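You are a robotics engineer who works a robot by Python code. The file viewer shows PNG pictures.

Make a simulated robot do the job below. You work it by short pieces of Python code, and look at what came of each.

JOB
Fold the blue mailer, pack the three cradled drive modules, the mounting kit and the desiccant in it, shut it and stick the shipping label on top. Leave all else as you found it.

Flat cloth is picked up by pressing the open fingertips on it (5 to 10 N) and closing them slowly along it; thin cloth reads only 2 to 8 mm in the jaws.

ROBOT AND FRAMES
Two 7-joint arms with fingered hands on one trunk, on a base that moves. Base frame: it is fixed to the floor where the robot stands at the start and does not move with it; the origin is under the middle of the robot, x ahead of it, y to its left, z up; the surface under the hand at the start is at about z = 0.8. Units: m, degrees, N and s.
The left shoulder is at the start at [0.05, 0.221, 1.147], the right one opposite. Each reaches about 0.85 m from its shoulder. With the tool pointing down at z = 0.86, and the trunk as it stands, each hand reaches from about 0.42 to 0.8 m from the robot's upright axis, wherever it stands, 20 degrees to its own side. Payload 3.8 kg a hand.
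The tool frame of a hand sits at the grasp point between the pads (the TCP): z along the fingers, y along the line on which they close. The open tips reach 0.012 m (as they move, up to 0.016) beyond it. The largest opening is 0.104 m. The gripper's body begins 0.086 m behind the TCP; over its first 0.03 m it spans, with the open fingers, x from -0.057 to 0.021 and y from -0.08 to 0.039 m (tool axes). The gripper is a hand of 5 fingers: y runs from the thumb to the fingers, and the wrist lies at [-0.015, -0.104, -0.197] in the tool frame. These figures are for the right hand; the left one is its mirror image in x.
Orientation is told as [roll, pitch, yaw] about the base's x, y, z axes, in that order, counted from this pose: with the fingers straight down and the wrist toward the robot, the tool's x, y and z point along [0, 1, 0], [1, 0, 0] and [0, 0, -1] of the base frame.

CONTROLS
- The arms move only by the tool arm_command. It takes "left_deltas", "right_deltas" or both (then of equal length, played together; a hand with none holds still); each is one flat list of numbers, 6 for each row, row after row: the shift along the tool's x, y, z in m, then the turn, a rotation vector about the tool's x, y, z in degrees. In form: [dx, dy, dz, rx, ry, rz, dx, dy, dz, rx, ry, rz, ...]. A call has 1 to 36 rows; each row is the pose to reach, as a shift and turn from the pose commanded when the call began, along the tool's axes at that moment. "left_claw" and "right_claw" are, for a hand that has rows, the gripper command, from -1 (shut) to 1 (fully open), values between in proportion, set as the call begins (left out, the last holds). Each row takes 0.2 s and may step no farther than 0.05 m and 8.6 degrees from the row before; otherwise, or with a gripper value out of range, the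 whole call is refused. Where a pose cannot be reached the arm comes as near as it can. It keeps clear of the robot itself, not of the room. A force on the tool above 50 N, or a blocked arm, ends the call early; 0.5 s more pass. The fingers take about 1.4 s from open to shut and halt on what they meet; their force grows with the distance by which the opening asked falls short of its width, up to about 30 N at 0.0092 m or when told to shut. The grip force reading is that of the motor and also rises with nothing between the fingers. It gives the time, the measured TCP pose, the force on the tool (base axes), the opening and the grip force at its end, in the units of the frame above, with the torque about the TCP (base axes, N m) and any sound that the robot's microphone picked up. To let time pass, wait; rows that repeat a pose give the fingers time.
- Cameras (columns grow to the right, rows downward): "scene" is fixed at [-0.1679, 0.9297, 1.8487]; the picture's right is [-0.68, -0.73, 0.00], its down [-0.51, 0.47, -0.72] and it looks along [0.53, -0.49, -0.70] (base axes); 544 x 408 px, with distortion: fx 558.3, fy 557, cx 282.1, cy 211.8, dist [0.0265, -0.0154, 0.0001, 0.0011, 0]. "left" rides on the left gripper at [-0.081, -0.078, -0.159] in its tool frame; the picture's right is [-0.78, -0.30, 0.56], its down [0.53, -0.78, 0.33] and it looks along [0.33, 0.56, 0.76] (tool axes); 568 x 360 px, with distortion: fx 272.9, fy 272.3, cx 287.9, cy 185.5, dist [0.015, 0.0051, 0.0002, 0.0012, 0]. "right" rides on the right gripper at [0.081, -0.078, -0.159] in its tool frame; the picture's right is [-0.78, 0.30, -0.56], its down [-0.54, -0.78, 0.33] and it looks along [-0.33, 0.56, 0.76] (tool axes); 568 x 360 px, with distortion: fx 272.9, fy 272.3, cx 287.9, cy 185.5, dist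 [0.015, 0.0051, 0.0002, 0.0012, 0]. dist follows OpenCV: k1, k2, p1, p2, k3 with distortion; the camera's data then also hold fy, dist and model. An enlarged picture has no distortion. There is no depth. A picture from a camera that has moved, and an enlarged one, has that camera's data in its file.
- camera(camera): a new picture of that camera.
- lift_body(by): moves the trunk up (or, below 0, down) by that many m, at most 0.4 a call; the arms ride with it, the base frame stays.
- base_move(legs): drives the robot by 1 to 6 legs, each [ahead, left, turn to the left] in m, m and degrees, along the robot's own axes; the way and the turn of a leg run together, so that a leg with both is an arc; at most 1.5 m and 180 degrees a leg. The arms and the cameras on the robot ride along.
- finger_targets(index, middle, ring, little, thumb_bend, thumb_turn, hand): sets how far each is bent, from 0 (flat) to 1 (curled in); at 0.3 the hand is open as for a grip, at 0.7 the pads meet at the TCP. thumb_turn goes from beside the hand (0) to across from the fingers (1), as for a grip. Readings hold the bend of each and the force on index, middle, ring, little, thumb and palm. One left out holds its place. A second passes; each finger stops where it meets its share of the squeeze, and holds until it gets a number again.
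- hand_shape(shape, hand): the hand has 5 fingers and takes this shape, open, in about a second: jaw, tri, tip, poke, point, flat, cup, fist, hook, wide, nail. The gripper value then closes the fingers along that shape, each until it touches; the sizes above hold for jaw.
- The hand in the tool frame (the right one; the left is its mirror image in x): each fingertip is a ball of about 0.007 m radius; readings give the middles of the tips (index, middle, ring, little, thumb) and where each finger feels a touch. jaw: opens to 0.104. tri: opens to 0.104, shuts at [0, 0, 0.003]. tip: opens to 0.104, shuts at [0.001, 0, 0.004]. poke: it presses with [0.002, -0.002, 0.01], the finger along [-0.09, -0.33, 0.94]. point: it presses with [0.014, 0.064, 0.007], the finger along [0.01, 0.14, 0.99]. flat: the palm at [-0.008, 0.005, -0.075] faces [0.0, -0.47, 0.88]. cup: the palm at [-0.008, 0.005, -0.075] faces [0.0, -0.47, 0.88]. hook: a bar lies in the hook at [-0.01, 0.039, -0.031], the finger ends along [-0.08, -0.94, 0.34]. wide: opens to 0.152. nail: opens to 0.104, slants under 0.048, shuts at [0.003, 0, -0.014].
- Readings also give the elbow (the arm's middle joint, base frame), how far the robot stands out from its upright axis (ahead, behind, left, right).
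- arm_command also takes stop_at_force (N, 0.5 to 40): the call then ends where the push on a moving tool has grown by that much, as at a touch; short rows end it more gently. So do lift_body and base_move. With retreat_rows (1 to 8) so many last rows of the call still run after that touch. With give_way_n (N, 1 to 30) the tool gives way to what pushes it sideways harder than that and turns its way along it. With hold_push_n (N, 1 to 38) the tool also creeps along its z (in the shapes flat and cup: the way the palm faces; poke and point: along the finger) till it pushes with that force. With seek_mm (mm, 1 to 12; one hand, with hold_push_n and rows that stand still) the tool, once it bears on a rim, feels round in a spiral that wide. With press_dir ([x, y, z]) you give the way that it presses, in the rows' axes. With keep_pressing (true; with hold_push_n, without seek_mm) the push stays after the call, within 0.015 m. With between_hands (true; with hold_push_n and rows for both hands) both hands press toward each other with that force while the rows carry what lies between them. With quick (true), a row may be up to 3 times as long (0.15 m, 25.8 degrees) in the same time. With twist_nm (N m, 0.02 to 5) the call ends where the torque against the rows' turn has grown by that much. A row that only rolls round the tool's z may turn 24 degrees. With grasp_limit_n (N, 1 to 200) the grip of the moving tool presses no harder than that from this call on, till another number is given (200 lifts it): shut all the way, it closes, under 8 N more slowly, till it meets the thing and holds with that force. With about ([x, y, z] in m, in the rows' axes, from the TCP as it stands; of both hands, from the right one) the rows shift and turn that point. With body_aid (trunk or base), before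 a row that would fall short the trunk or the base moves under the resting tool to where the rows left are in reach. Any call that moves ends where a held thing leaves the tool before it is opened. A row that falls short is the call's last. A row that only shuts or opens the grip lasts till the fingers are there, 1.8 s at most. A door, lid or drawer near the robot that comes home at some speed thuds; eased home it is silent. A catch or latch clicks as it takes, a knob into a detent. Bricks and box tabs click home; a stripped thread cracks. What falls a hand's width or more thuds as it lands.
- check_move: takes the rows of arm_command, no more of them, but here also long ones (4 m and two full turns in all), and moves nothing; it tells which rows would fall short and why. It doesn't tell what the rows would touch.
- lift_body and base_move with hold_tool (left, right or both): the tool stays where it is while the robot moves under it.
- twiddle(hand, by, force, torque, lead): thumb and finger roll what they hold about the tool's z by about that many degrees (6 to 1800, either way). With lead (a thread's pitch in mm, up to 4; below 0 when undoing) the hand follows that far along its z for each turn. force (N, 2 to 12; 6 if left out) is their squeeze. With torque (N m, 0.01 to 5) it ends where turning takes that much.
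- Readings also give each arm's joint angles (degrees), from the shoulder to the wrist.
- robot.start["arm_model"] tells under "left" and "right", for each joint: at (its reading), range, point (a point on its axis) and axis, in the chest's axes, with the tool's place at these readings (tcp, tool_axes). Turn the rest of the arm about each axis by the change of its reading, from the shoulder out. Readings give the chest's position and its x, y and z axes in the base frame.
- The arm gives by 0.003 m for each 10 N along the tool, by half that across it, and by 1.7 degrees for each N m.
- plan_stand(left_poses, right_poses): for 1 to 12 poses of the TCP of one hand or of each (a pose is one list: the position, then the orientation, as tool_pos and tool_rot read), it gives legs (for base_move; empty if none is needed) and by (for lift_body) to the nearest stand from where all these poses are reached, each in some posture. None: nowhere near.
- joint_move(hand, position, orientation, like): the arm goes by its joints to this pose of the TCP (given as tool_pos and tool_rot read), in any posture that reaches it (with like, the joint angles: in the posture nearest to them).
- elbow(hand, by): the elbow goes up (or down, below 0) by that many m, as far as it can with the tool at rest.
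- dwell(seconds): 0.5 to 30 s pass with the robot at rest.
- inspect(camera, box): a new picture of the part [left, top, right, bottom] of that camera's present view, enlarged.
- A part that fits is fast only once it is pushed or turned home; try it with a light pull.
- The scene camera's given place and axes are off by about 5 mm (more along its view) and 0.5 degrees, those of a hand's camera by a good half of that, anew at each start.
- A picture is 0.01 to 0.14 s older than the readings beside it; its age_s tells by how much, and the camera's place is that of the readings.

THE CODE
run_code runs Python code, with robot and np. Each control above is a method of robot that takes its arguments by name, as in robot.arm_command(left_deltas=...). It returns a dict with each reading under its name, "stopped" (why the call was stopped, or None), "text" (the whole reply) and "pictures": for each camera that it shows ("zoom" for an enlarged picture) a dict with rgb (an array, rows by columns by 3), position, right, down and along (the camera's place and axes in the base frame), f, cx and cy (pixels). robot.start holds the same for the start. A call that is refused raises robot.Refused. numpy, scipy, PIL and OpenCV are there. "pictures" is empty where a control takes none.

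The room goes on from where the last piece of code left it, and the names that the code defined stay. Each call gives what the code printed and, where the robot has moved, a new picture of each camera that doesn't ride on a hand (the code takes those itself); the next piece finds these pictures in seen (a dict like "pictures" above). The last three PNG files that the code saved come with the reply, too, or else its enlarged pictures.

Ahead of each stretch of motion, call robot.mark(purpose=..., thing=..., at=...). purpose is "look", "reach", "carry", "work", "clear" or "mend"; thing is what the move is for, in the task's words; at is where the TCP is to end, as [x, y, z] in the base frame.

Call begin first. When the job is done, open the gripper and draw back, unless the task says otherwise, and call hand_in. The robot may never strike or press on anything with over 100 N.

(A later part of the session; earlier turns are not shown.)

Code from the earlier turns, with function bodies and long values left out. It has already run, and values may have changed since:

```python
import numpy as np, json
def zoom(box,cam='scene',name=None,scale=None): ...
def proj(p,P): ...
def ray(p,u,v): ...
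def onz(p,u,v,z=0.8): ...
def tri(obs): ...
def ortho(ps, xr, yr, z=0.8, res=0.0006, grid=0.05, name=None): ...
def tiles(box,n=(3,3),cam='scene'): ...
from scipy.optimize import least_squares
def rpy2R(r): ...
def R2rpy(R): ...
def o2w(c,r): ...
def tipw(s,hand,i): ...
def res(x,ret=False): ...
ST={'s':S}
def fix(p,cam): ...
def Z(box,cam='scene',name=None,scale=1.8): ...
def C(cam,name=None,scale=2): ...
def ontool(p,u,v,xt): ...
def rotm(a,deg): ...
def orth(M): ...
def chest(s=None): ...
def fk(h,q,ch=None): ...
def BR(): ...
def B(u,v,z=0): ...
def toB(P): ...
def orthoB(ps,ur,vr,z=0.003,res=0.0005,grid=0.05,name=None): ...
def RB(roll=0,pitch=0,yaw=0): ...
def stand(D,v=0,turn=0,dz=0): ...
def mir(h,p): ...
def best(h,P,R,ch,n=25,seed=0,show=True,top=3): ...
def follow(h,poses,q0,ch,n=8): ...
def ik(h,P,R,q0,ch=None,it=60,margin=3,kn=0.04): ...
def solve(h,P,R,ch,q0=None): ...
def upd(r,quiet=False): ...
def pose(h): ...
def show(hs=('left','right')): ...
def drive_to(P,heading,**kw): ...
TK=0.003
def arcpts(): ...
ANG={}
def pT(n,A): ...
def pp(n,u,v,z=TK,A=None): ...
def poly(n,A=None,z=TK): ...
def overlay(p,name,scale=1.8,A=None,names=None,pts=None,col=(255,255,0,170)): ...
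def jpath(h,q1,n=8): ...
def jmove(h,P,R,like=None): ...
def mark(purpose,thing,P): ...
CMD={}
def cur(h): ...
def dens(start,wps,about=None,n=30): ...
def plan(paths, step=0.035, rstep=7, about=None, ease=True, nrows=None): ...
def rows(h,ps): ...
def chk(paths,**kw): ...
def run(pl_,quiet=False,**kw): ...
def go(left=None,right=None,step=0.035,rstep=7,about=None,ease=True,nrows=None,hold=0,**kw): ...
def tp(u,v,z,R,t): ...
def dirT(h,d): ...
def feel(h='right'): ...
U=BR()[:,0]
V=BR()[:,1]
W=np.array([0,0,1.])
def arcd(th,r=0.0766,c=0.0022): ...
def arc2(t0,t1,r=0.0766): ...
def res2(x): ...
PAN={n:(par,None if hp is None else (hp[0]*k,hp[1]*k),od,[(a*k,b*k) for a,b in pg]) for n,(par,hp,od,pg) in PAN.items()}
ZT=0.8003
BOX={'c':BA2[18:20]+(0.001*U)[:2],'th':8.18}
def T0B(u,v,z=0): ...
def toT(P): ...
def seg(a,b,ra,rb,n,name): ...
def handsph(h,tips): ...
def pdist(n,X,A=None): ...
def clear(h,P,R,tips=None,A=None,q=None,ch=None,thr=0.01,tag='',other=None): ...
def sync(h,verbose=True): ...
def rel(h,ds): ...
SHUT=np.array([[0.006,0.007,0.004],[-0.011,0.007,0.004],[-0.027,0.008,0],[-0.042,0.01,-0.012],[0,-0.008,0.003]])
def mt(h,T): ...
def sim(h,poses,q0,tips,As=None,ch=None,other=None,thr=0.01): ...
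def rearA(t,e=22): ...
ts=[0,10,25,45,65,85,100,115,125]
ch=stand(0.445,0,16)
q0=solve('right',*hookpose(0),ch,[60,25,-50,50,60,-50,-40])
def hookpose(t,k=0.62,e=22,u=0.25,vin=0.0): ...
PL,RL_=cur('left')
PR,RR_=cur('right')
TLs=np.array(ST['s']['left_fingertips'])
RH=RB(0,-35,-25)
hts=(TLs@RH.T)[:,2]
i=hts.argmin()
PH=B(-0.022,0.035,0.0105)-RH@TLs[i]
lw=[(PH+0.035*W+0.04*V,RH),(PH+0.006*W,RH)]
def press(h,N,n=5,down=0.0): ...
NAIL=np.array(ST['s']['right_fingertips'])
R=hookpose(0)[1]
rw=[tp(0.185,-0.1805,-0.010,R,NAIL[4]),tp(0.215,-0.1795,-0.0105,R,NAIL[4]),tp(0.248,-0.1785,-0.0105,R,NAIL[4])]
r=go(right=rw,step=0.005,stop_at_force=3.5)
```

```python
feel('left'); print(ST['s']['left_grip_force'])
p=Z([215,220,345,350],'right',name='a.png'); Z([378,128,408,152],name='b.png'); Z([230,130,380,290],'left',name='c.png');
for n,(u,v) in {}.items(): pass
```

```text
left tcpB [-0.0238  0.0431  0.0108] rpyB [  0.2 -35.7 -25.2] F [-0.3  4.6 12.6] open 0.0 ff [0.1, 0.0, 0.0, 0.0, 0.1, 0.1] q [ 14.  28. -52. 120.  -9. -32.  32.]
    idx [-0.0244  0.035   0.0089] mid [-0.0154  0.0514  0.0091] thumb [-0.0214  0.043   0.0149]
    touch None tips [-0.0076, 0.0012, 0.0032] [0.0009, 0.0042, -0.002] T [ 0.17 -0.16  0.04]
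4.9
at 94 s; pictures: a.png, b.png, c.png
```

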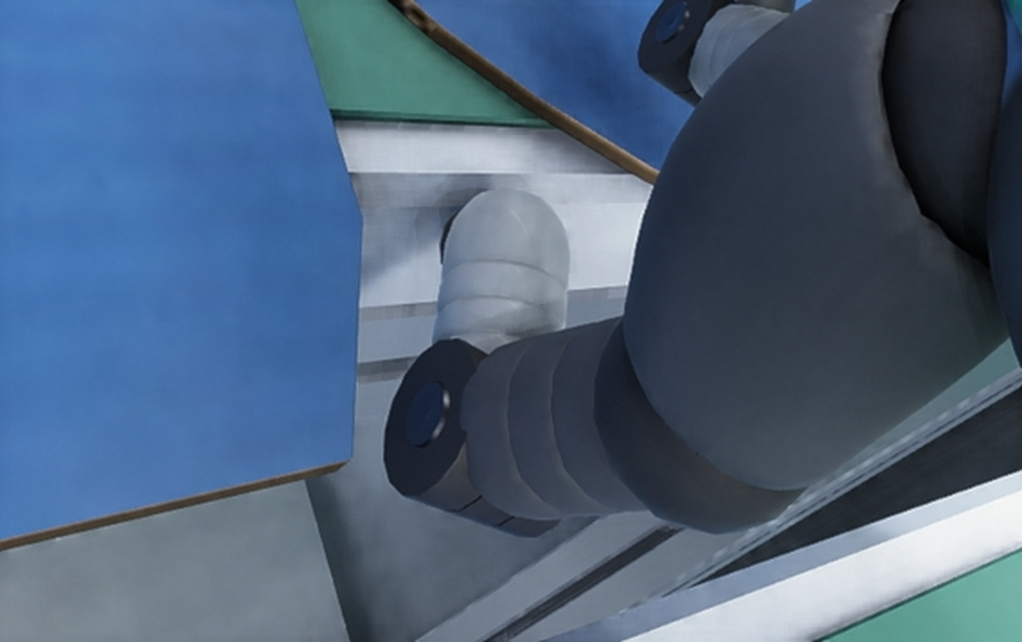

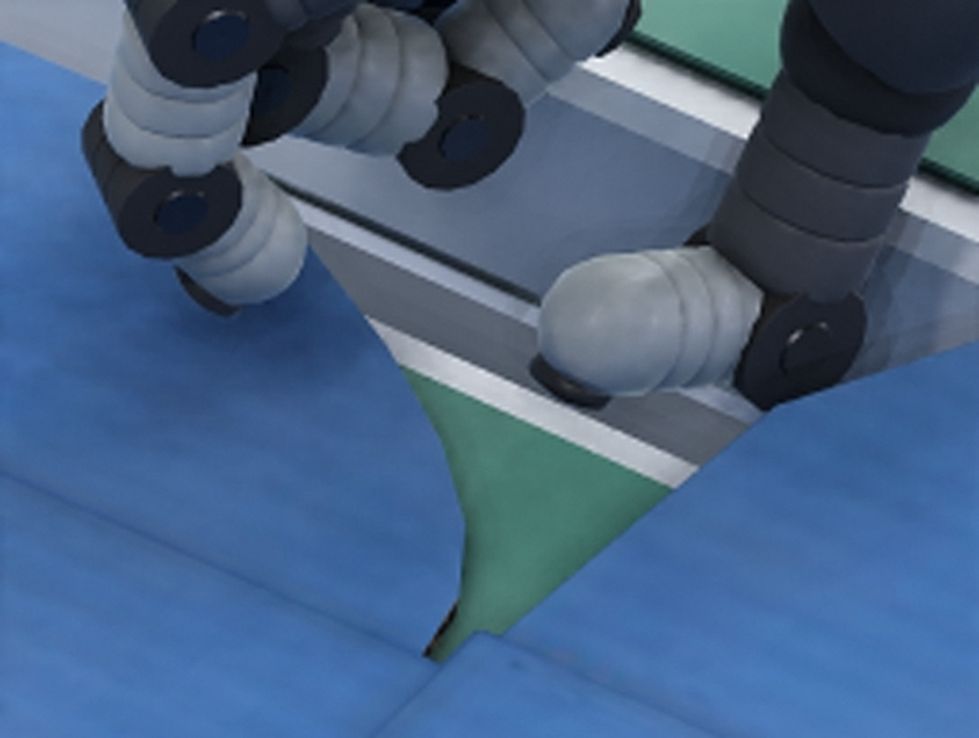

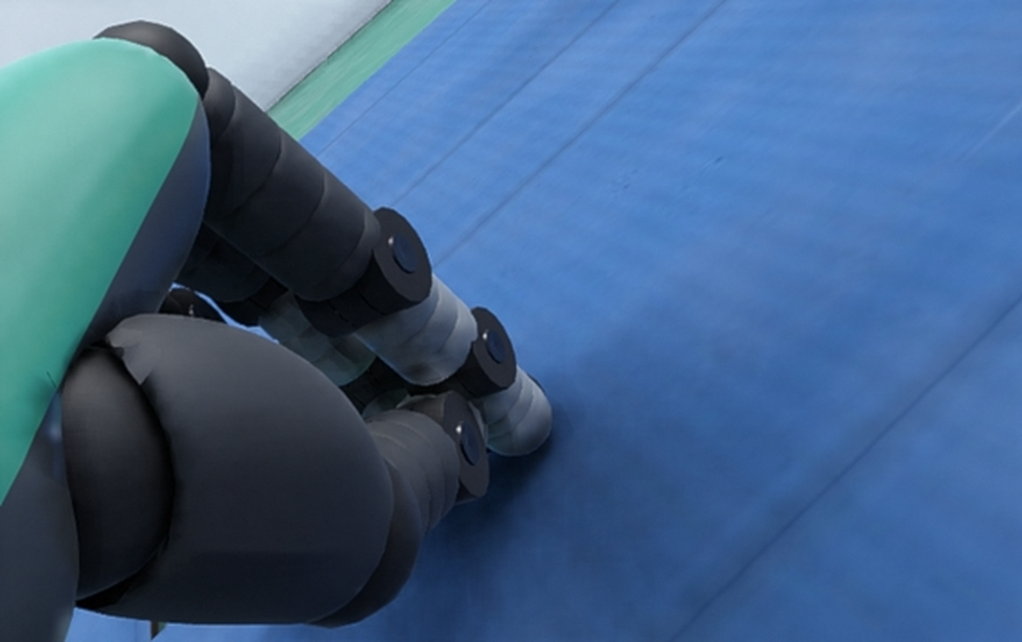

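```python
for nm,(u,v),z in (('mat',(400,115),0),('white',(400,172),-0.002),('bevel',(400,207),-0.006),('bevel',(600,205),-0.006),('dust',(600,148),0.003),('ear',(361,215),0.003),('ear2',(352,460),0.003),('next',(850,520),-0.002),('next',(900,545),0)):
    print(nm,toB(onz(p,u/1.8,v/1.8,ZT+z)))
print(proj(p,tipw(ST['s'],'right',4))*1.8)
```

```text
mat [ 0.1729 -0.1621  0.    ]
white [ 0.1713 -0.1688 -0.002 ]
bevel [ 0.1733 -0.1713 -0.006 ]
bevel [ 0.211  -0.1725 -0.006 ]
dust [ 0.2042 -0.1688  0.003 ]
ear [ 0.1579 -0.177   0.003 ]
ear2 [ 0.1463 -0.2019  0.003 ]
next [ 0.2256 -0.2211 -0.002 ]
next [ 0.2304 -0.2261  0.    ]
[514.2943 263.3992]
at 94 s; pictures: none, as the robot has not moved
```

```python
sync('right'); R=RB(0,-27,52)
rw=[tp(0.186,-0.1835,-0.0105,R,NAIL[4]),tp(0.215,-0.184,-0.0115,R,NAIL[4]),tp(0.25,-0.1848,-0.0115,R,NAIL[4])]
r=go(right=rw,step=0.005,stop_at_force=5); feel(); feel('left')
overlay(Z([215,220,345,350],'right'),'a.png'); overlay(Z([340,110,440,185]),'b.png');
```

```text
| right joints allow a turn about the tool's z of: [20.0, -30.0]
right tcpB [ 0.2691 -0.1614 -0.0109] rpyB [ -0.1 -27.2  52.3] F [-0.4 -0.4  0.5] open 0.0402 ff [0.0, 0.0, 0.0, 0.0, 0.1, 0.0] q [ 37.  38. -12.  58.  98. -50. -71.]
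    idx [ 0.2783 -0.1464  0.014 ] mid [ 0.2605 -0.1869  0.0291] thumb [ 0.2498 -0.1851 -0.0096]
    touch None tips [0.0019, 0.027, -0.0141] [0.0008, -0.0266, -0.0151] T [-0.02  0.03  0.02]
left tcpB [-0.0237  0.0431  0.0108] rpyB [  0.2 -35.7 -25.2] F [-0.7  3.5 11.9] open 0.0 ff [0.0, 0.0, 0.0, 0.0, 0.1, 0.1] q [ 14.  28. -52. 120.  -9. -32.  32.]
    idx [-0.0243  0.035   0.0089] mid [-0.0153  0.0514  0.0091] thumb [-0.0213  0.0429  0.0149]
    touch None tips [-0.0076, 0.0012, 0.0032] [0.0009, 0.0042, -0.002] T [ 0.17 -0.1   0.04]
at 98 s; pictures: scene, a.png, b.png
```

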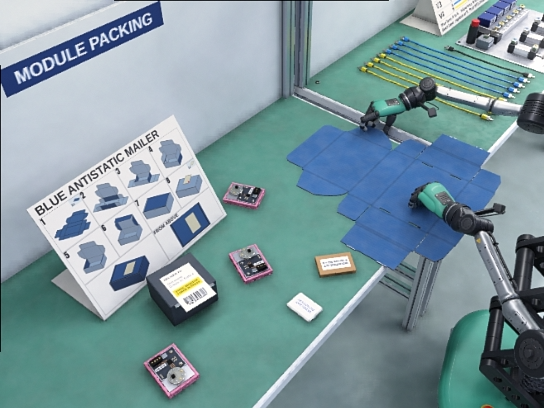

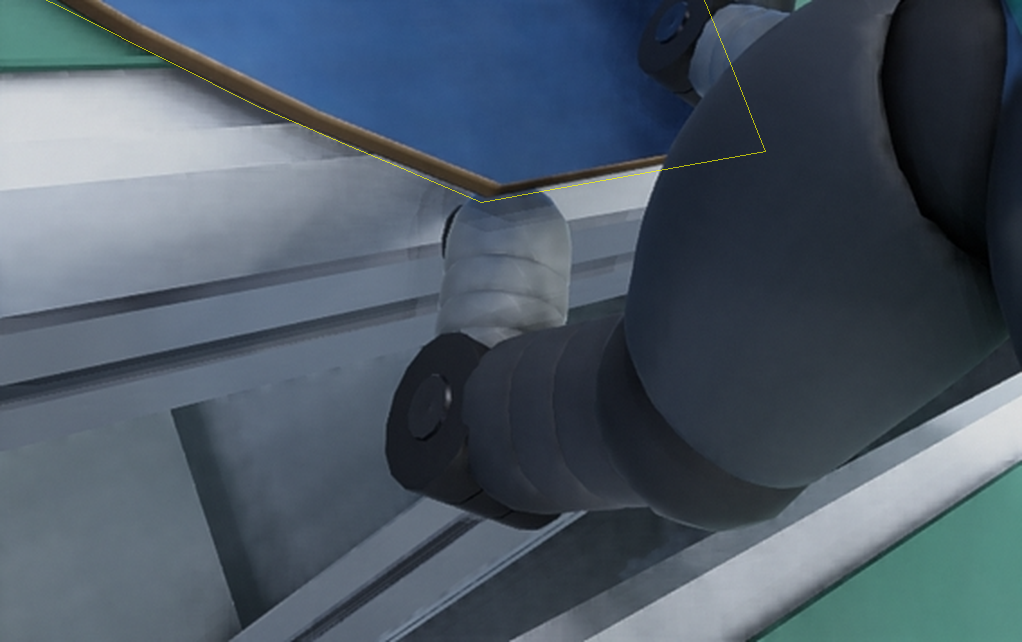

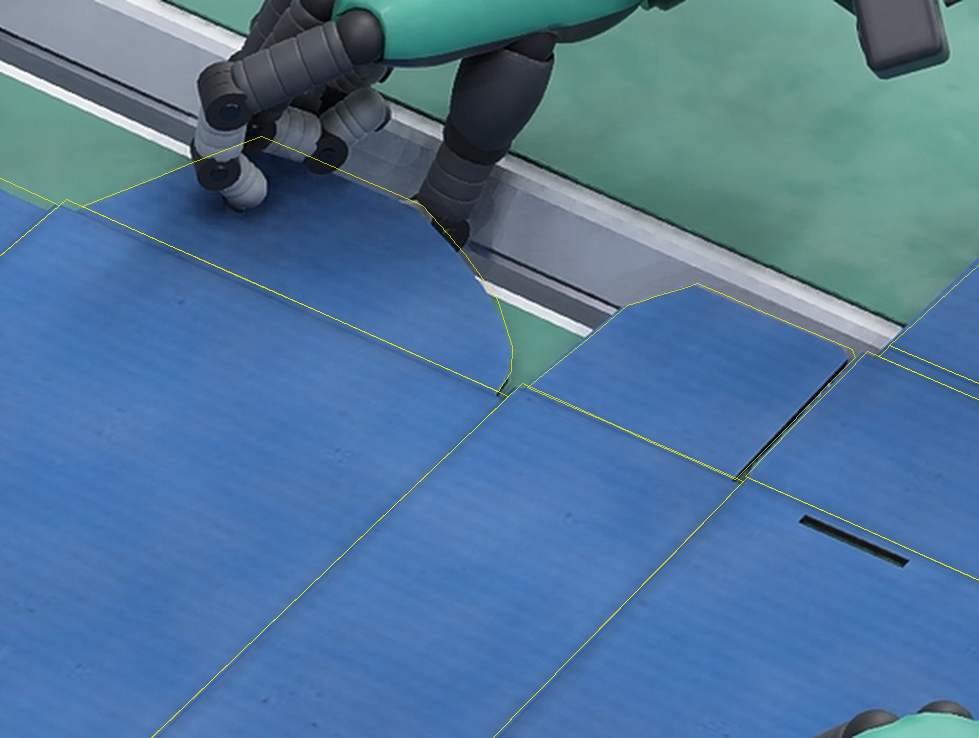

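```python
sync('right'); NAIL=np.array(ST['s']['right_fingertips'])
r=go(right=[tp(0.252,-0.1795,-0.009,R,NAIL[4])],step=0.0015,ease=False,stop_at_force=2.5); feel()
v0=toB(tipw(ST['s'],'right',4))[1]
sync('right')
rw=[tp(0.252,v0,0.0,R,NAIL[4]),tp(0.2515,v0+0.0005,0.009,R,NAIL[4]),tp(0.251,v0+0.004,0.017,RB(0,-27,56),NAIL[4]),hookpose(8),hookpose(11)]
print([toB(P+R_@NAIL[4]) for P,R_ in rw])
mark('work','fold the rear wall up',rw[-1][0])
r=go(right=rw,step=0.007,rstep=3,hold=3); feel(); feel('left')
A=rearA(11)
overlay(C('right'),'a.png',2,A=A); overlay(Z([280,105,440,215]),'b.png',2,A=A);
```

```text
cmd offset right [ 0.0011  0.0003 -0.0019]
STOPPED: stopped in row 4 (right hand): the force on the tool changed by as much as was asked; the commanded pose now lies on the row's line, as far along as the tool got
  | right joints allow a turn about the tool's z of: [20.0, -30.0]
  | stopped in row 4 (right hand): the force on the tool changed by as much as was asked; the commanded pose now lies on the row's line, as far along as the tool got
right tcpB [ 0.2714 -0.1586 -0.0102] rpyB [ -0.2 -26.9  52. ] F [-0.2 -2.1 -0.2] open 0.0402 ff [0.0, 0.1, 0.1, 0.0, 2.1, 0.1] q [ 37.  38. -13.  59.  97. -50. -70.]
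    idx [ 0.2808 -0.1434  0.0146] mid [ 0.2627 -0.1837  0.03  ] thumb [ 0.2513 -0.1824 -0.0095]
    touch [None, None, None, None, [0.007, -0.0232, -0.0079]] tips [0.0019, 0.027, -0.0141] [0.0011, -0.0275, -0.0147] T [ 0.03 -0.01  0.02]
[array([ 0.252 , -0.1824,  0.    ]), array([ 0.2515, -0.1819,  0.009 ]), array([ 0.251 , -0.1784,  0.017 ]), array([ 0.2501, -0.1765,  0.0288]), array([ 0.2479, -0.1764,  0.0424])]
  | right joints allow a turn about the tool's z of: [30.0, -50.0]
right tcpB [ 0.2618 -0.1506  0.0432] rpyB [-12.8 -31.2  69.6] F [ 1.3 -1.  -1.2] open 0.0404 ff [0.0, 0.1, 0.0, 0.1, 1.8, 0.1] q [ 36.  40.  -8.  65. 101. -57. -82.]
    idx [ 0.2627 -0.1337  0.0686] mid [ 0.2501 -0.1767  0.082 ] thumb [ 0.2441 -0.1767  0.042 ]
    touch [None, None, None, None, [0.0046, -0.0232, -0.0213]] tips [0.0019, 0.027, -0.0141] [0.004, -0.0268, -0.0161] T [ 0.05 -0.06  0.  ]
left tcpB [-0.0236  0.0429  0.0108] rpyB [  0.3 -35.7 -25.3] F [-0.9  3.6 12.3] open 0.0 ff [0.1, 0.0, 0.0, 0.0, 0.0, 0.0] q [ 14.  28. -52. 120.  -9. -32.  32.]
    idx [-0.0243  0.0348  0.0089] mid [-0.0152  0.0512  0.0091] thumb [-0.0212  0.0427  0.0149]
    touch None tips [-0.0076, 0.0012, 0.0032] [0.0009, 0.0042, -0.002] T [ 0.14 -0.15  0.03]
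at 103 s; pictures: scene, a.png, b.png
```

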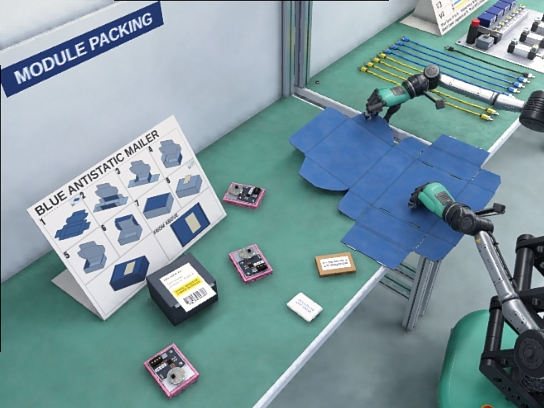

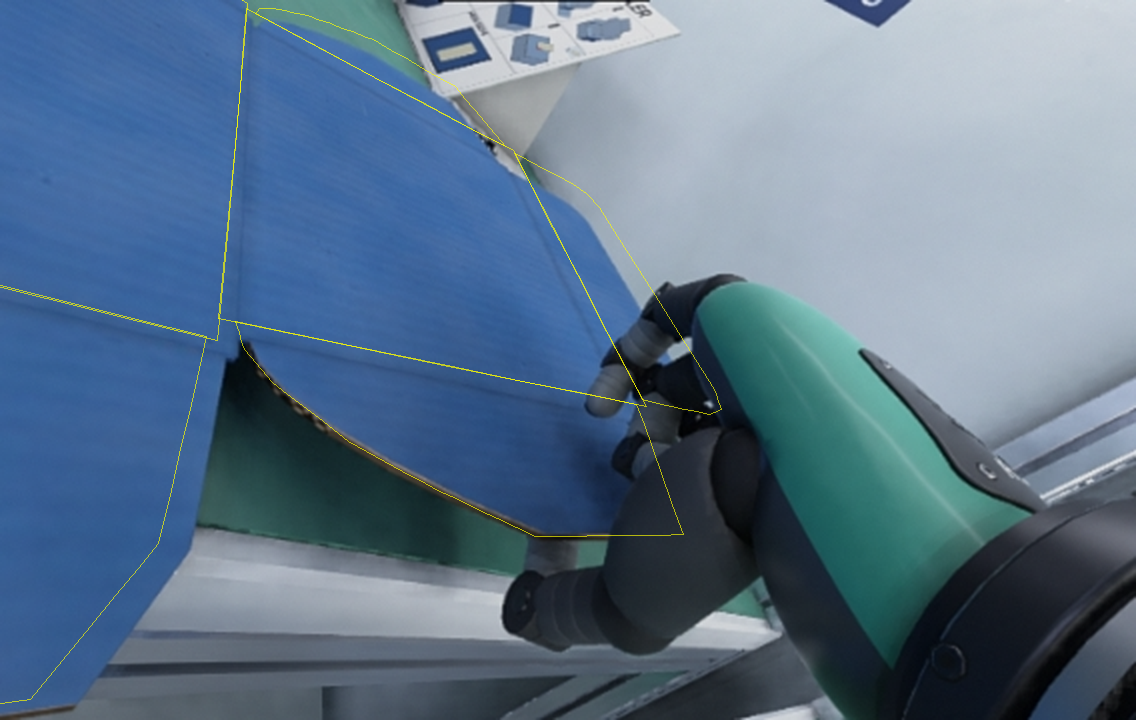

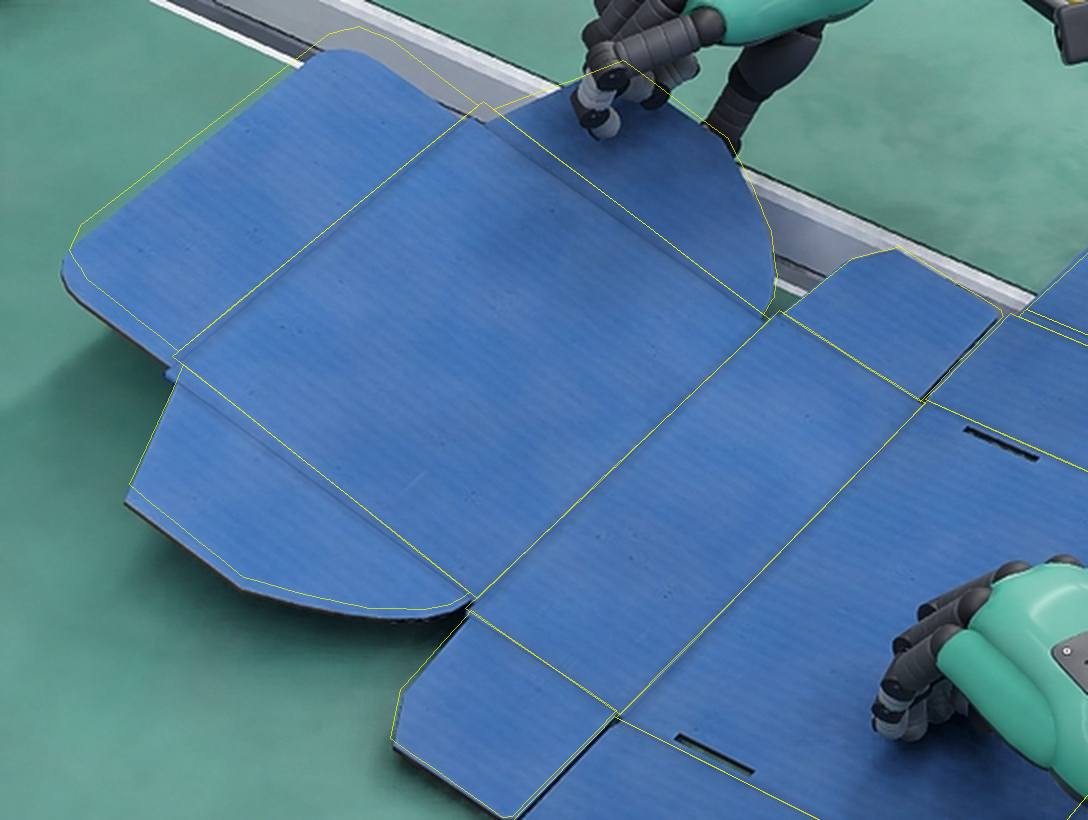

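```python
def fit(obs,free,A0=None,box=False,apply=True):
    A=dict(ANG if A0 is None else A0); c0=BOX['c'].copy(); th0=BOX['th']
    def f(x):
        for n,a in zip(free,x): A[n]=a
        if box: BOX['c']=c0+x[-3:-1]/1000; BOX['th']=th0+x[-1]
        o=[]
        for p,sc,lst in obs:
            for it in lst:
                n,u,v,px,py=it[:5]; z=it[5]/1000 if len(it)>5 else TK
                X=pp(n,u/1000,v/1000,z,A); dist=(X-p['position'])@p['along']
                o+=list((proj(p,X)+0.5-np.array([px,py])/sc)*dist/p['f']*1000)
        return np.r_[o,0.003*(x-x0)]
    x0=np.array([A.get(n,0.) for n in free]+([0,0,0] if box else []),float)
    s=least_squares(f,x0,diff_step=None); f(s.x)
    print({n:round(A[n],1) for n in free},'box',(np.round(BR().T@np.r_[BOX['c']-c0,0],4)[:2],round(BOX['th'],2)) if box else '','res mm',np.round(s.fun[:-len(x0)],1))
    if apply: ANG.update(A)
    else: BOX['c']=c0; BOX['th']=th0
    return A
ps=Z([280,105,440,215]); prr=C('right')
fit([(ps,2,[('lid',323,116.7,167,374),('dustL',292.5,185,126,501),('rear',160.3,124.7,467,609),('lid',323,-116.7,478,118),('erL',143,203,393,745)]),(prr,2,[('dustR',232,-185,535,535),('rear',160.3,-124.7,237,357),('erR',154.4,-179.6,190,548)])],['rear','lid','dustR'],A)
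print('|',ST['s']['right_contact_force'])
```

```text
{'rear': np.float64(10.6), 'lid': np.float64(2.8), 'dustR': np.float64(11.4)} box  res mm [-0.2 -0.3 -0.9 -1.  -0.6  0.  -0.9  0.4 -1.1 -2.5  0.   0.  -5.  -3.7 -5.9 -0.6]
| [1.4, -0.8, -1.2]
at 103 s; pictures: 223_zoom.png
```

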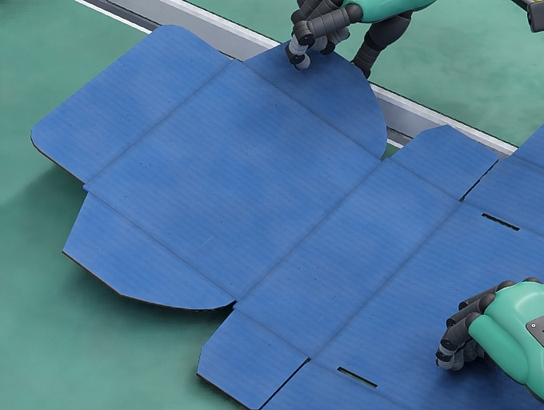

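```python
def rearA(t,e=20):
    e=min(e,t); return {'rear':t,'lid':0.35*e,'dustR':1.05*e}
def hookpose(t,k=0.62,e=20,u=0.25):
    A=rearA(t,e); f=min(1,t/70); yaw=58+34*f; pitch=-27-26*min(1,t/90)
    X=pp('dustR',u+0.02*f,-0.1765+0.005*min(1,t/30),-0.0075,A)
    R=BR()@rotm([0,-1,0],(t+A['lid'])*k)@rotm([-1,0,0],A['dustR']*0.5)@rpy2R([0,pitch,yaw])
    return (X-R@NAIL[4],R)
sync('right')
rw=[hookpose(t) for t in (15,20,27,35,43,50)]
chk(dict(right=rw+[hookpose(t) for t in (65,80,95,110,120)]))
mark('work','fold the rear wall up',rw[-1][0])
r=go(right=rw,step=0.014,rstep=4,hold=3); feel(); feel('left')
A=rearA(50); prr=C('right'); ps=Z([290,75,450,215])
overlay(prr,'a.png',2,A=A); overlay(ps,'b.png',2,A=A);
```

```text
CHECK 13 every row is in reach
right fingertips at the last pose, as now bent (base frame): [[0.349, -0.278, 0.955], [0.355, -0.323, 0.968], [0.355, -0.331, 0.985], [0.354, -0.335, 0.996], [0.389, -0.314, 0.947]]
  | right joints allow a turn about the tool's z of: [50.0, -120.0]
right tcpB [ 0.1839 -0.1416  0.1582] rpyB [-42.5 -28.6 104.3] F [ 1.3  0.1 -2.4] open 0.0408 ff [0.1, 0.1, 0.0, 0.1, 2.3, 0.0] q [  21.   47.    6.   91.  111.  -65. -100.]
    idx [ 0.1686 -0.1256  0.1791] mid [ 0.1651 -0.1705  0.1919] thumb [ 0.1769 -0.1722  0.1523]
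    touch [None, None, None, None, [0.005, -0.0223, -0.0175]] tips [0.0019, 0.027, -0.0141] [0.0051, -0.0273, -0.0158] T [ 0.07 -0.07  0.02]
left tcpB [-0.0243  0.0423  0.0125] rpyB [  0.2 -35.7 -25.2] F [-2.3  3.5 13.1] open 0.0 ff [0.0, 32.5, 0.0, 0.0, 0.1, 0.0] q [ 14.  28. -52. 120.  -9. -32.  32.]
    idx [-0.025   0.0342  0.0106] mid [-0.0165  0.0502  0.0121] thumb [-0.021   0.0416  0.0153]
    touch [None, [0.0099, 0.0021, 0.0057], None, None, None] tips [-0.0076, 0.0012, 0.0032] [0.0008, 0.0043, -0.0003] T [ 0.12 -0.13  0.06]
at 106 s; pictures: scene, a.png, b.png
```

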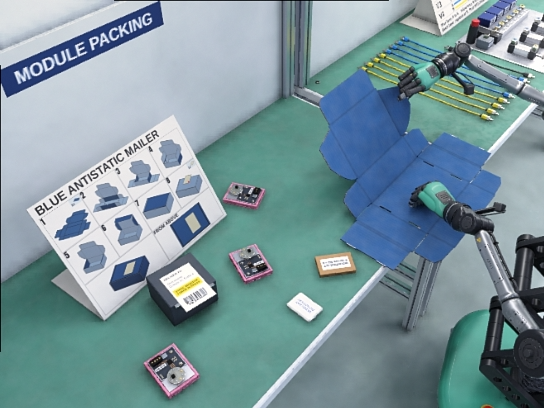

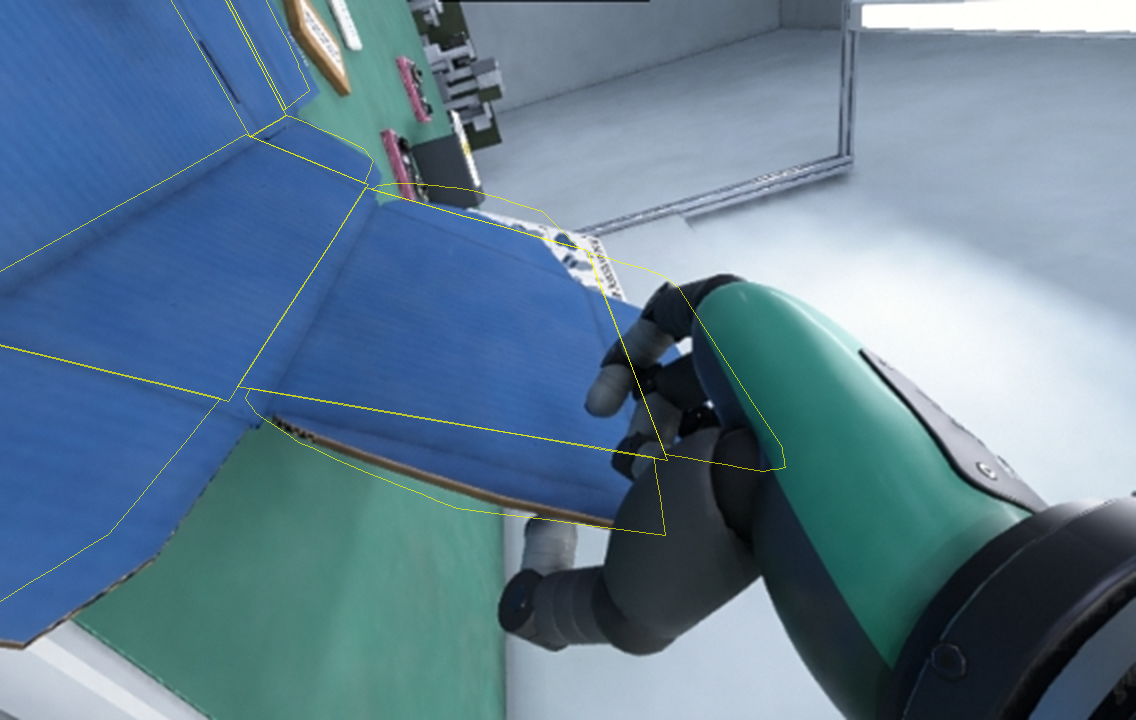

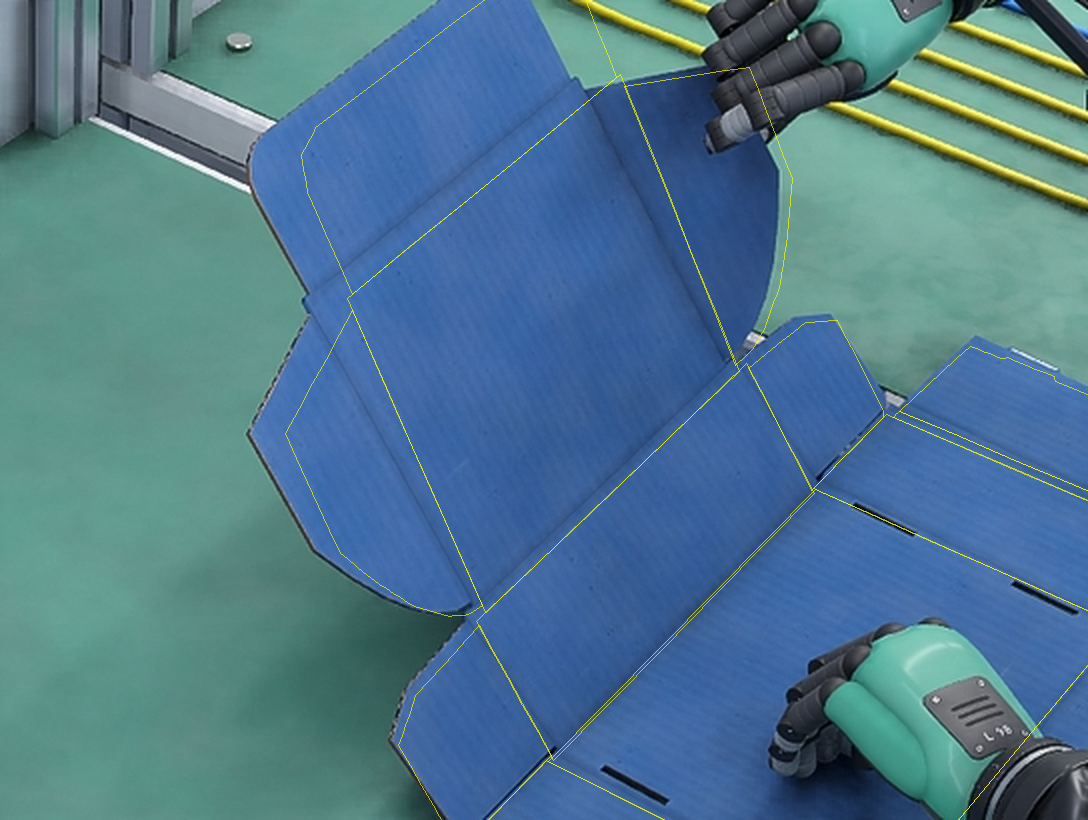

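```python
def inpanel(n,X,A=None):
    R,t=pT(n,ANG if A is None else A); return R.T@(toB(X)-t)
fit([(ps,2,[('lid',323,116.7,303,299),('dustL',292.5,185,249,434),('rear',160.3,124.7,468,617),('lid',323,-116.7,576,78),('erL',143,203,392,739),('dustR',232,-185,778,174),('erR',143,-203,831,314)])],['rear','lid','dustR'],A)
print(inpanel('dustR',tipw(ST['s'],'right',4)))
p1=Z([200,200,350,340],'right',name='a.png'); p2=Z([380,70,430,115],name='b.png')
```

```text
{'rear': np.float64(47.6), 'lid': np.float64(1.3), 'dustR': np.float64(29.8)} box  res mm [1.6 5.  1.2 3.6 1.5 2.6 2.1 4.9 1.4 3.  0.1 1.5 1.3 3.9]
[ 0.2586 -0.18    0.0002]
at 106 s; pictures: a.png, b.png
```

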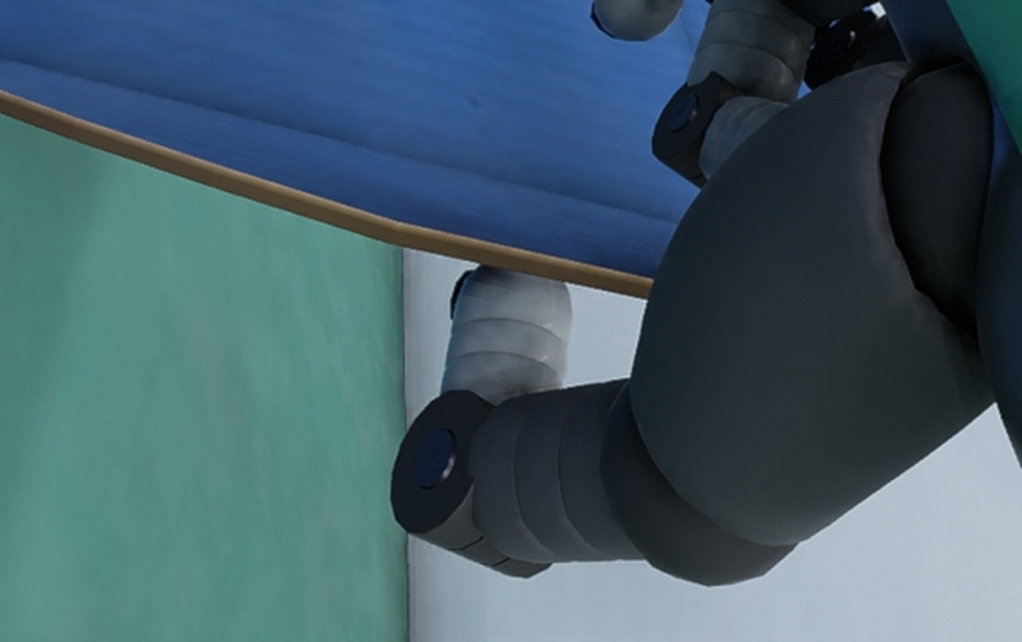

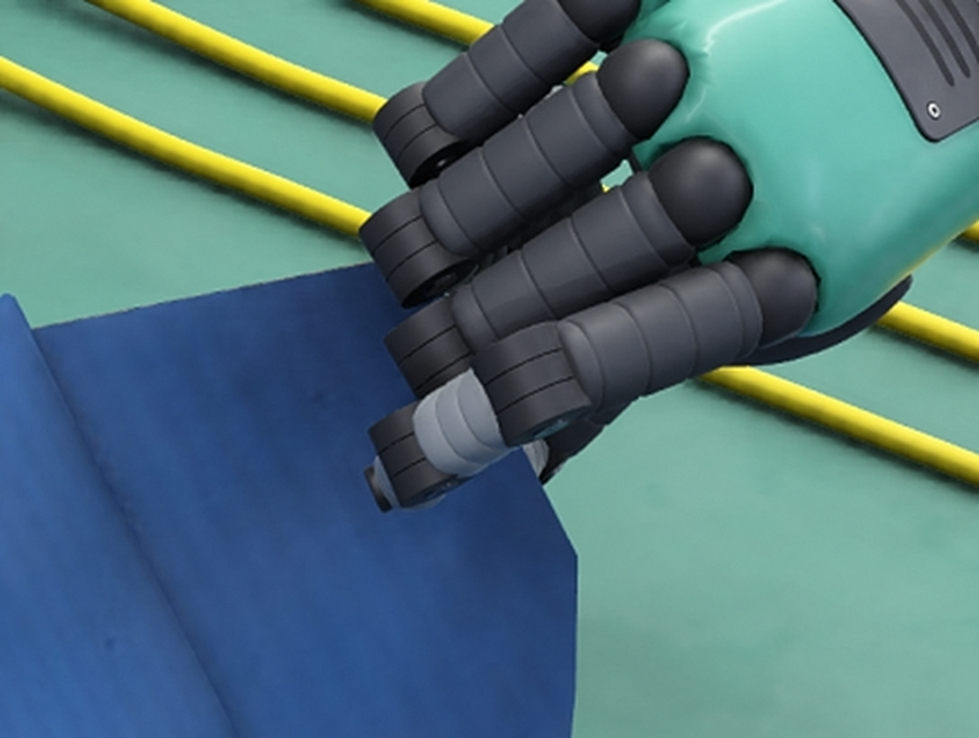

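```python
def rearA(t): return {'rear':t,'lid':2,'dustR':32}
X0=toB(tipw(ST['s'],'right',4)); hx=0.0835; r0=np.hypot(X0[0]-hx,X0[2]-0.0015-0.004); a0=np.degrees(np.arctan2(X0[2]-0.0055,X0[0]-hx)); print(r0,a0)
sync('right'); Pc,Rc=cur('right'); off=toB(Pc+Rc@NAIL[4])-X0; print(off)
def hook2(t):
    a=np.radians(a0+t-47); X=B(hx+r0*np.cos(a),X0[1]+0.001,0.0015+0.004*max(0,1-(t-47)/30)+r0*np.sin(a))
    f=min(1,t/70); R=BR()@rotm([0,-1,0],(t+7)*0.62)@rotm([-1,0,0],10.5)@rpy2R([0,-27-26*min(1,t/90),58+34*f])
    return (X-R@NAIL[4],R)
tl=(56,66,76,86,96,106,116,124)
sim('right',[hook2(t) for t in tl],ST['s']['right_joint angles'],NAIL,[rearA(t) for t in tl],other=('left',*pose('left'),None))
rw=[hook2(t) for t in (56,66,76,86,96)]
mark('work','fold the rear wall up',rw[-1][0])
r=go(right=rw,step=0.015,rstep=4,hold=3); feel(); feel('left')
A=rearA(96); prr=C('right'); ps=Z([330,50,500,220])
overlay(prr,'a.png',2,A=A); overlay(ps,'b.png',2,A=A);
```

```text
0.17399906231775492 57.55206881731663
[0.0038 0.0013 0.0014]
    0 q[  15   47   11   97  113  -66 -102] e0.000/0 w[ 0.08 -0.34  0.25] right dustR:thumbtip -5
    1 q[  10   47   16  102  116  -70 -108] e0.000/0 w[ 0.06 -0.34  0.26] right dustR:thumbtip -4
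    2 q[   3   44   22  108  117  -73 -114] e0.000/0 w[ 0.03 -0.34  0.25] right dustR:thumbtip -4
    3 q[  -4   39   28  114  118  -75 -121] e0.000/0 w[ 0.   -0.35  0.24] right dustR:thumbtip -4
    4 q[ -10   33   32  119  118  -77 -128] e0.000/0 w[-0.03 -0.35  0.22] right dustR:thumbtip -4
    5 q[ -16   27   35  124  118  -79 -137] e0.000/0 w[-0.06 -0.35  0.21] right dustR:thumbtip -4
    6 q[ -21   20   37  127  117  -81 -147] e0.000/0 w[-0.09 -0.35  0.18] right dustR:thumbtip -4
    7 q[ -25   15   37  127  116  -83 -156] e0.000/0 w[-0.12 -0.35  0.16] right dustR:thumbtip -4
  | right joints allow a turn about the tool's z of: [120.0, -100.0]
right tcpB [ 0.0272 -0.1419  0.1708] rpyB [-68.3 -16.1 129.8] F [ 1.7 -0.9  0.6] open 0.0401 ff [0.0, 0.0, 0.5, 0.0, 2.1, 0.0] q [ -10.   34.   32.  119.  118.  -77. -128.]
    idx [ 0.0006 -0.1316  0.1816] mid [ 0.0032 -0.1766  0.1942] thumb [ 0.0323 -0.1722  0.1663]
    touch [None, None, [-0.0295, -0.0041, -0.0327], None, [0.008, -0.023, -0.0098]] tips [0.0019, 0.027, -0.0141] [0.0029, -0.0267, -0.0155] T [ 0.01 -0.01  0.04]
left tcpB [-0.0264  0.0402  0.0124] rpyB [  0.1 -35.7 -25.2] F [-2.5  1.2 12.7] open 0.0 ff [0.0, 27.3, 0.0, 0.1, 0.0, 0.0] q [ 14.  28. -52. 120.  -9. -32.  32.]
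    idx [-0.0271  0.0322  0.0105] mid [-0.0177  0.05    0.0101] thumb [-0.0225  0.041   0.0156]
    touch [None, [0.0113, 0.0024, 0.0071], None, None, None] tips [-0.0076, 0.0012, 0.0032] [0.0024, 0.0045, -0.0007] T [ 0.11 -0.12  0.04]
at 110 s; pictures: scene, a.png, b.png
```

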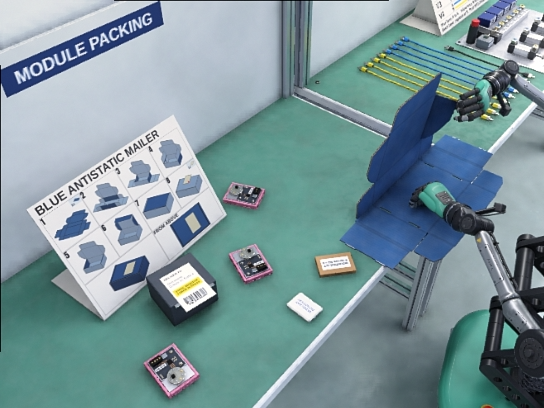

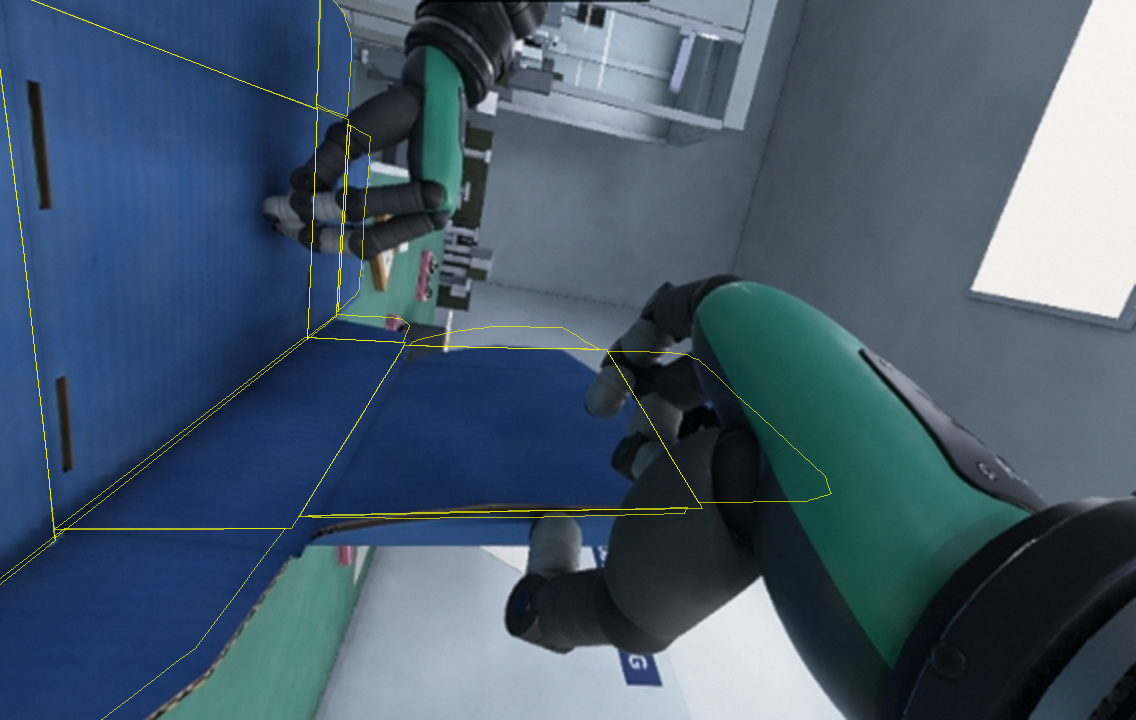

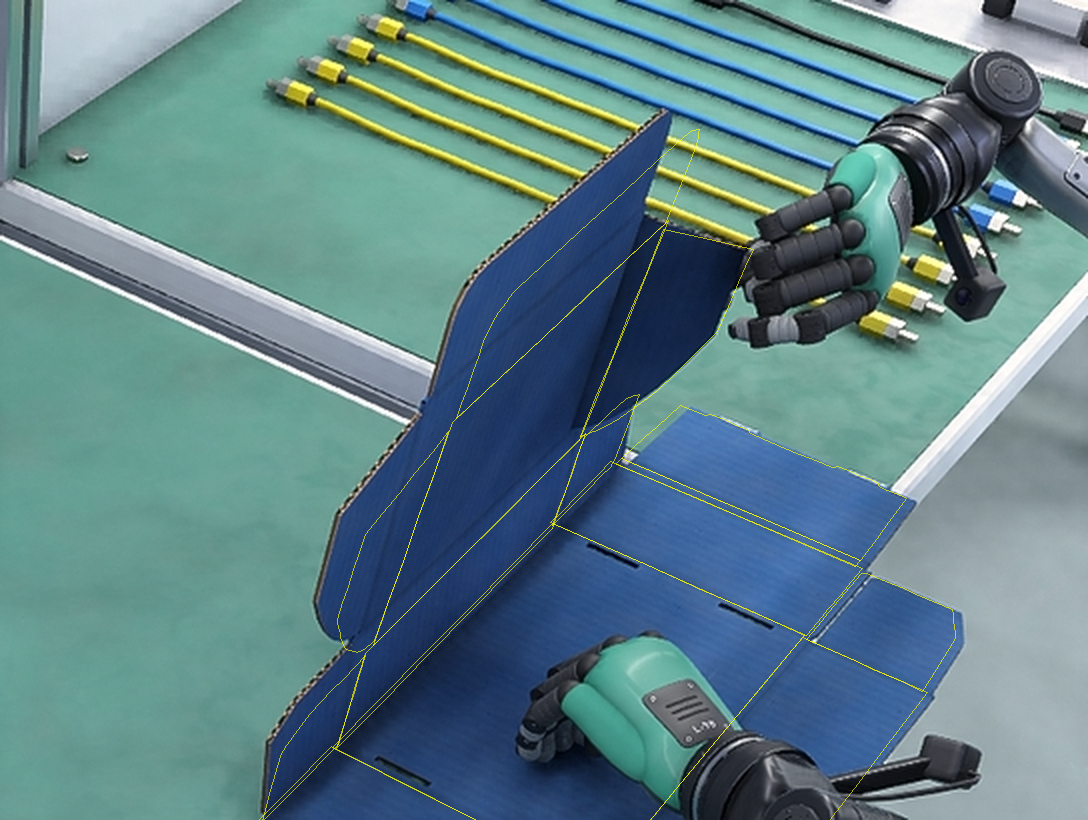

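```python
fit([(ps,2,[('lid',323,116.7,421,403),('dustL',292.5,185,337,515),('rear',160.3,124.7,343,645),('lid',323,-116.7,646,212),('erL',143,203,268,742),('dustR',232,-185,716,336),('dustR',292.5,-185,752,249),('inR',77.2,-286.7,688,406),('inR',-77.2,-286.7,916,501),('efR',-143,-203,961,612),('front',-160.5,-124.7,934,696),('base',61,123.3,376,763)])],['rear','lid','dustR'],A,box=True)
print(inpanel('dustR',tipw(ST['s'],'right',4)))
NAIL=np.array(ST['s']['right_fingertips'])
X0=toB(tipw(ST['s'],'right',4)); r0=np.hypot(X0[0]-hx,X0[2]-0.0015); a0=np.degrees(np.arctan2(X0[2]-0.0015,X0[0]-hx)); print(r0,a0,X0)
R00=pose('right')[1]; A00=dict(ANG)
def hook3(d,k=0.8,out=0.35):
    a=np.radians(a0+d); X=B(hx+r0*np.cos(a),X0[1],0.0015+r0*np.sin(a))
    R=BR()@rotm([0,-1,0],d*k)@BR().T@R00@rotm([1,0,0],0)
    R=rotm(BR()@rotm([0,-1,0],A00['rear']+d)@[-1,0,0],max(0,d)*out)@R
    return (X-R@NAIL[4],R)
tl=(0,10,20,28,34)
sim('right',[hook3(t) for t in tl],ST['s']['right_joint angles'],NAIL,[{**A00,'rear':A00['rear']+t} for t in tl],other=('left',*pose('left'),None))
for t in tl: clear('left',*pose('left'),A={**A00,'rear':A00['rear']+t})
sync('right'); chk(dict(right=[hook3(t) for t in tl]))
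```

```text
{'rear': np.float64(87.0), 'lid': np.float64(8.7), 'dustR': np.float64(44.3)} box (array([-0.0023, -0.0012]), np.float64(7.4)) res mm [ 1.3  1.2  0.4  0.9  3.8 -2.   0.2 -2.5  0.1 -0.  -1.7  0.7 -3.6  1.9  1.8  0.8 -0.2  0.5 -0.2  1.4 -0.5  0.2 -1.4 -2. ]
[ 0.253  -0.1843 -0.0062]
0.17127808963345192 105.79221916564953 [ 0.0369 -0.1705  0.1663]
    0 q[ -10   34   32  119  118  -77 -128] e0.000/0 w[-0.02 -0.35  0.23] right dustR:thumbtip -1
    1 q[ -18   25   35  126  115  -75 -138] e0.000/0 w[-0.07 -0.35  0.2 ] right dustR:thumbtip -1
    2 q[ -24   15   37  130  114  -75 -151] e0.000/0 w[-0.11 -0.34  0.17] right dustR:thumbtip -1
    3 q[ -28    7   36  131  114  -77 -163] e0.000/0 w[-0.14 -0.34  0.14] right dustR:thumbtip -1
    4 q[ -23   -7   40  130  108  -87 -169] e0.000/0 w[-0.16 -0.34  0.12] right dustR:thumbtip -1
     left base:middletip 0; TABLE:middletip 3
     left base:middletip 0; TABLE:middletip 3
     left base:middletip 0; TABLE:middletip 3
     left base:middletip 0; TABLE:middletip 3
     left base:middletip 0; TABLE:middletip 3
CHECK 6 every row is in reach
right fingertips at the last pose, as now bent (base frame): [[0.334, -0.274, 0.916], [0.329, -0.32, 0.924], [0.324, -0.329, 0.939], [0.32, -0.334, 0.95], [0.368, -0.316, 0.912]]
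at 110 s; pictures: scene
```

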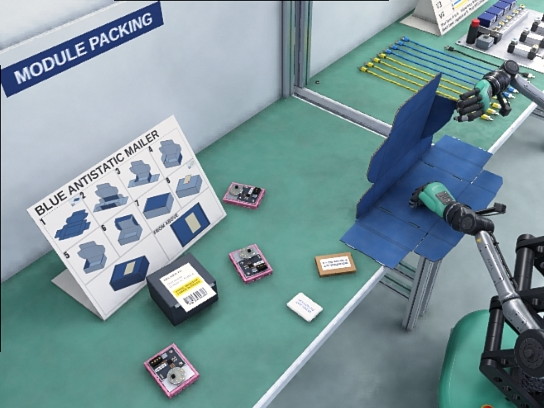

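```python
def hookb(d):
    a=np.radians(a0+d); X=B(hx+r0*np.cos(a),X0[1],0.0015+r0*np.sin(a))
    R=BR()@rotm([0,-1,0],d*0.5)@BR().T@R00
    return (X-R@NAIL[4],R)
rw=[hookb(d) for d in (-10,-20,-30,-40)]
mark('work','let the rear wall spring back',rw[-1][0])
r=go(right=rw,step=0.02,rstep=4,hold=2); feel(); feel('left')
A={'rear':60,'lid':0,'dustR':15}; prr=C('right'); ps=Z([310,55,480,225])
overlay(prr,'a.png',2,A=A); overlay(ps,'b.png',2,A=A);
```

```text
| right joints allow a turn about the tool's z of: [120.0, -90.0]
right tcpB [ 0.1491 -0.1427  0.1634] rpyB [-51.4 -28.3 124.2] F [ 0.6 -0.2 -0.4] open 0.0402 ff [0.1, 0.0, 0.1, 0.1, 0.7, 0.1] q [  21.   46.    8.   87.  120.  -80. -115.]
    idx [ 0.1276 -0.1328  0.1826] mid [ 0.1349 -0.1777  0.1933] thumb [ 0.1543 -0.1733  0.157 ]
    touch [None, None, None, None, [0.0035, -0.021, -0.0167]] tips [0.0019, 0.027, -0.0141] [0.002, -0.0279, -0.0149] T [-0.01  0.   -0.02]
left tcpB [-0.0247  0.0413  0.0122] rpyB [  0.  -35.7 -24.5] F [-1.7  1.3 12.4] open 0.0 ff [0.0, 0.1, 0.0, 0.0, 0.0, 0.0] q [ 14.  28. -52. 120.  -9. -32.  32.]
    idx [-0.0253  0.0332  0.0103] mid [-0.0152  0.0495  0.011 ] thumb [-0.0207  0.0422  0.0154]
    touch None tips [-0.0076, 0.0012, 0.0032] [0.0024, 0.0045, -0.0007] T [ 0.11 -0.13  0.03]
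at 112 s; pictures: scene, a.png, b.png
```

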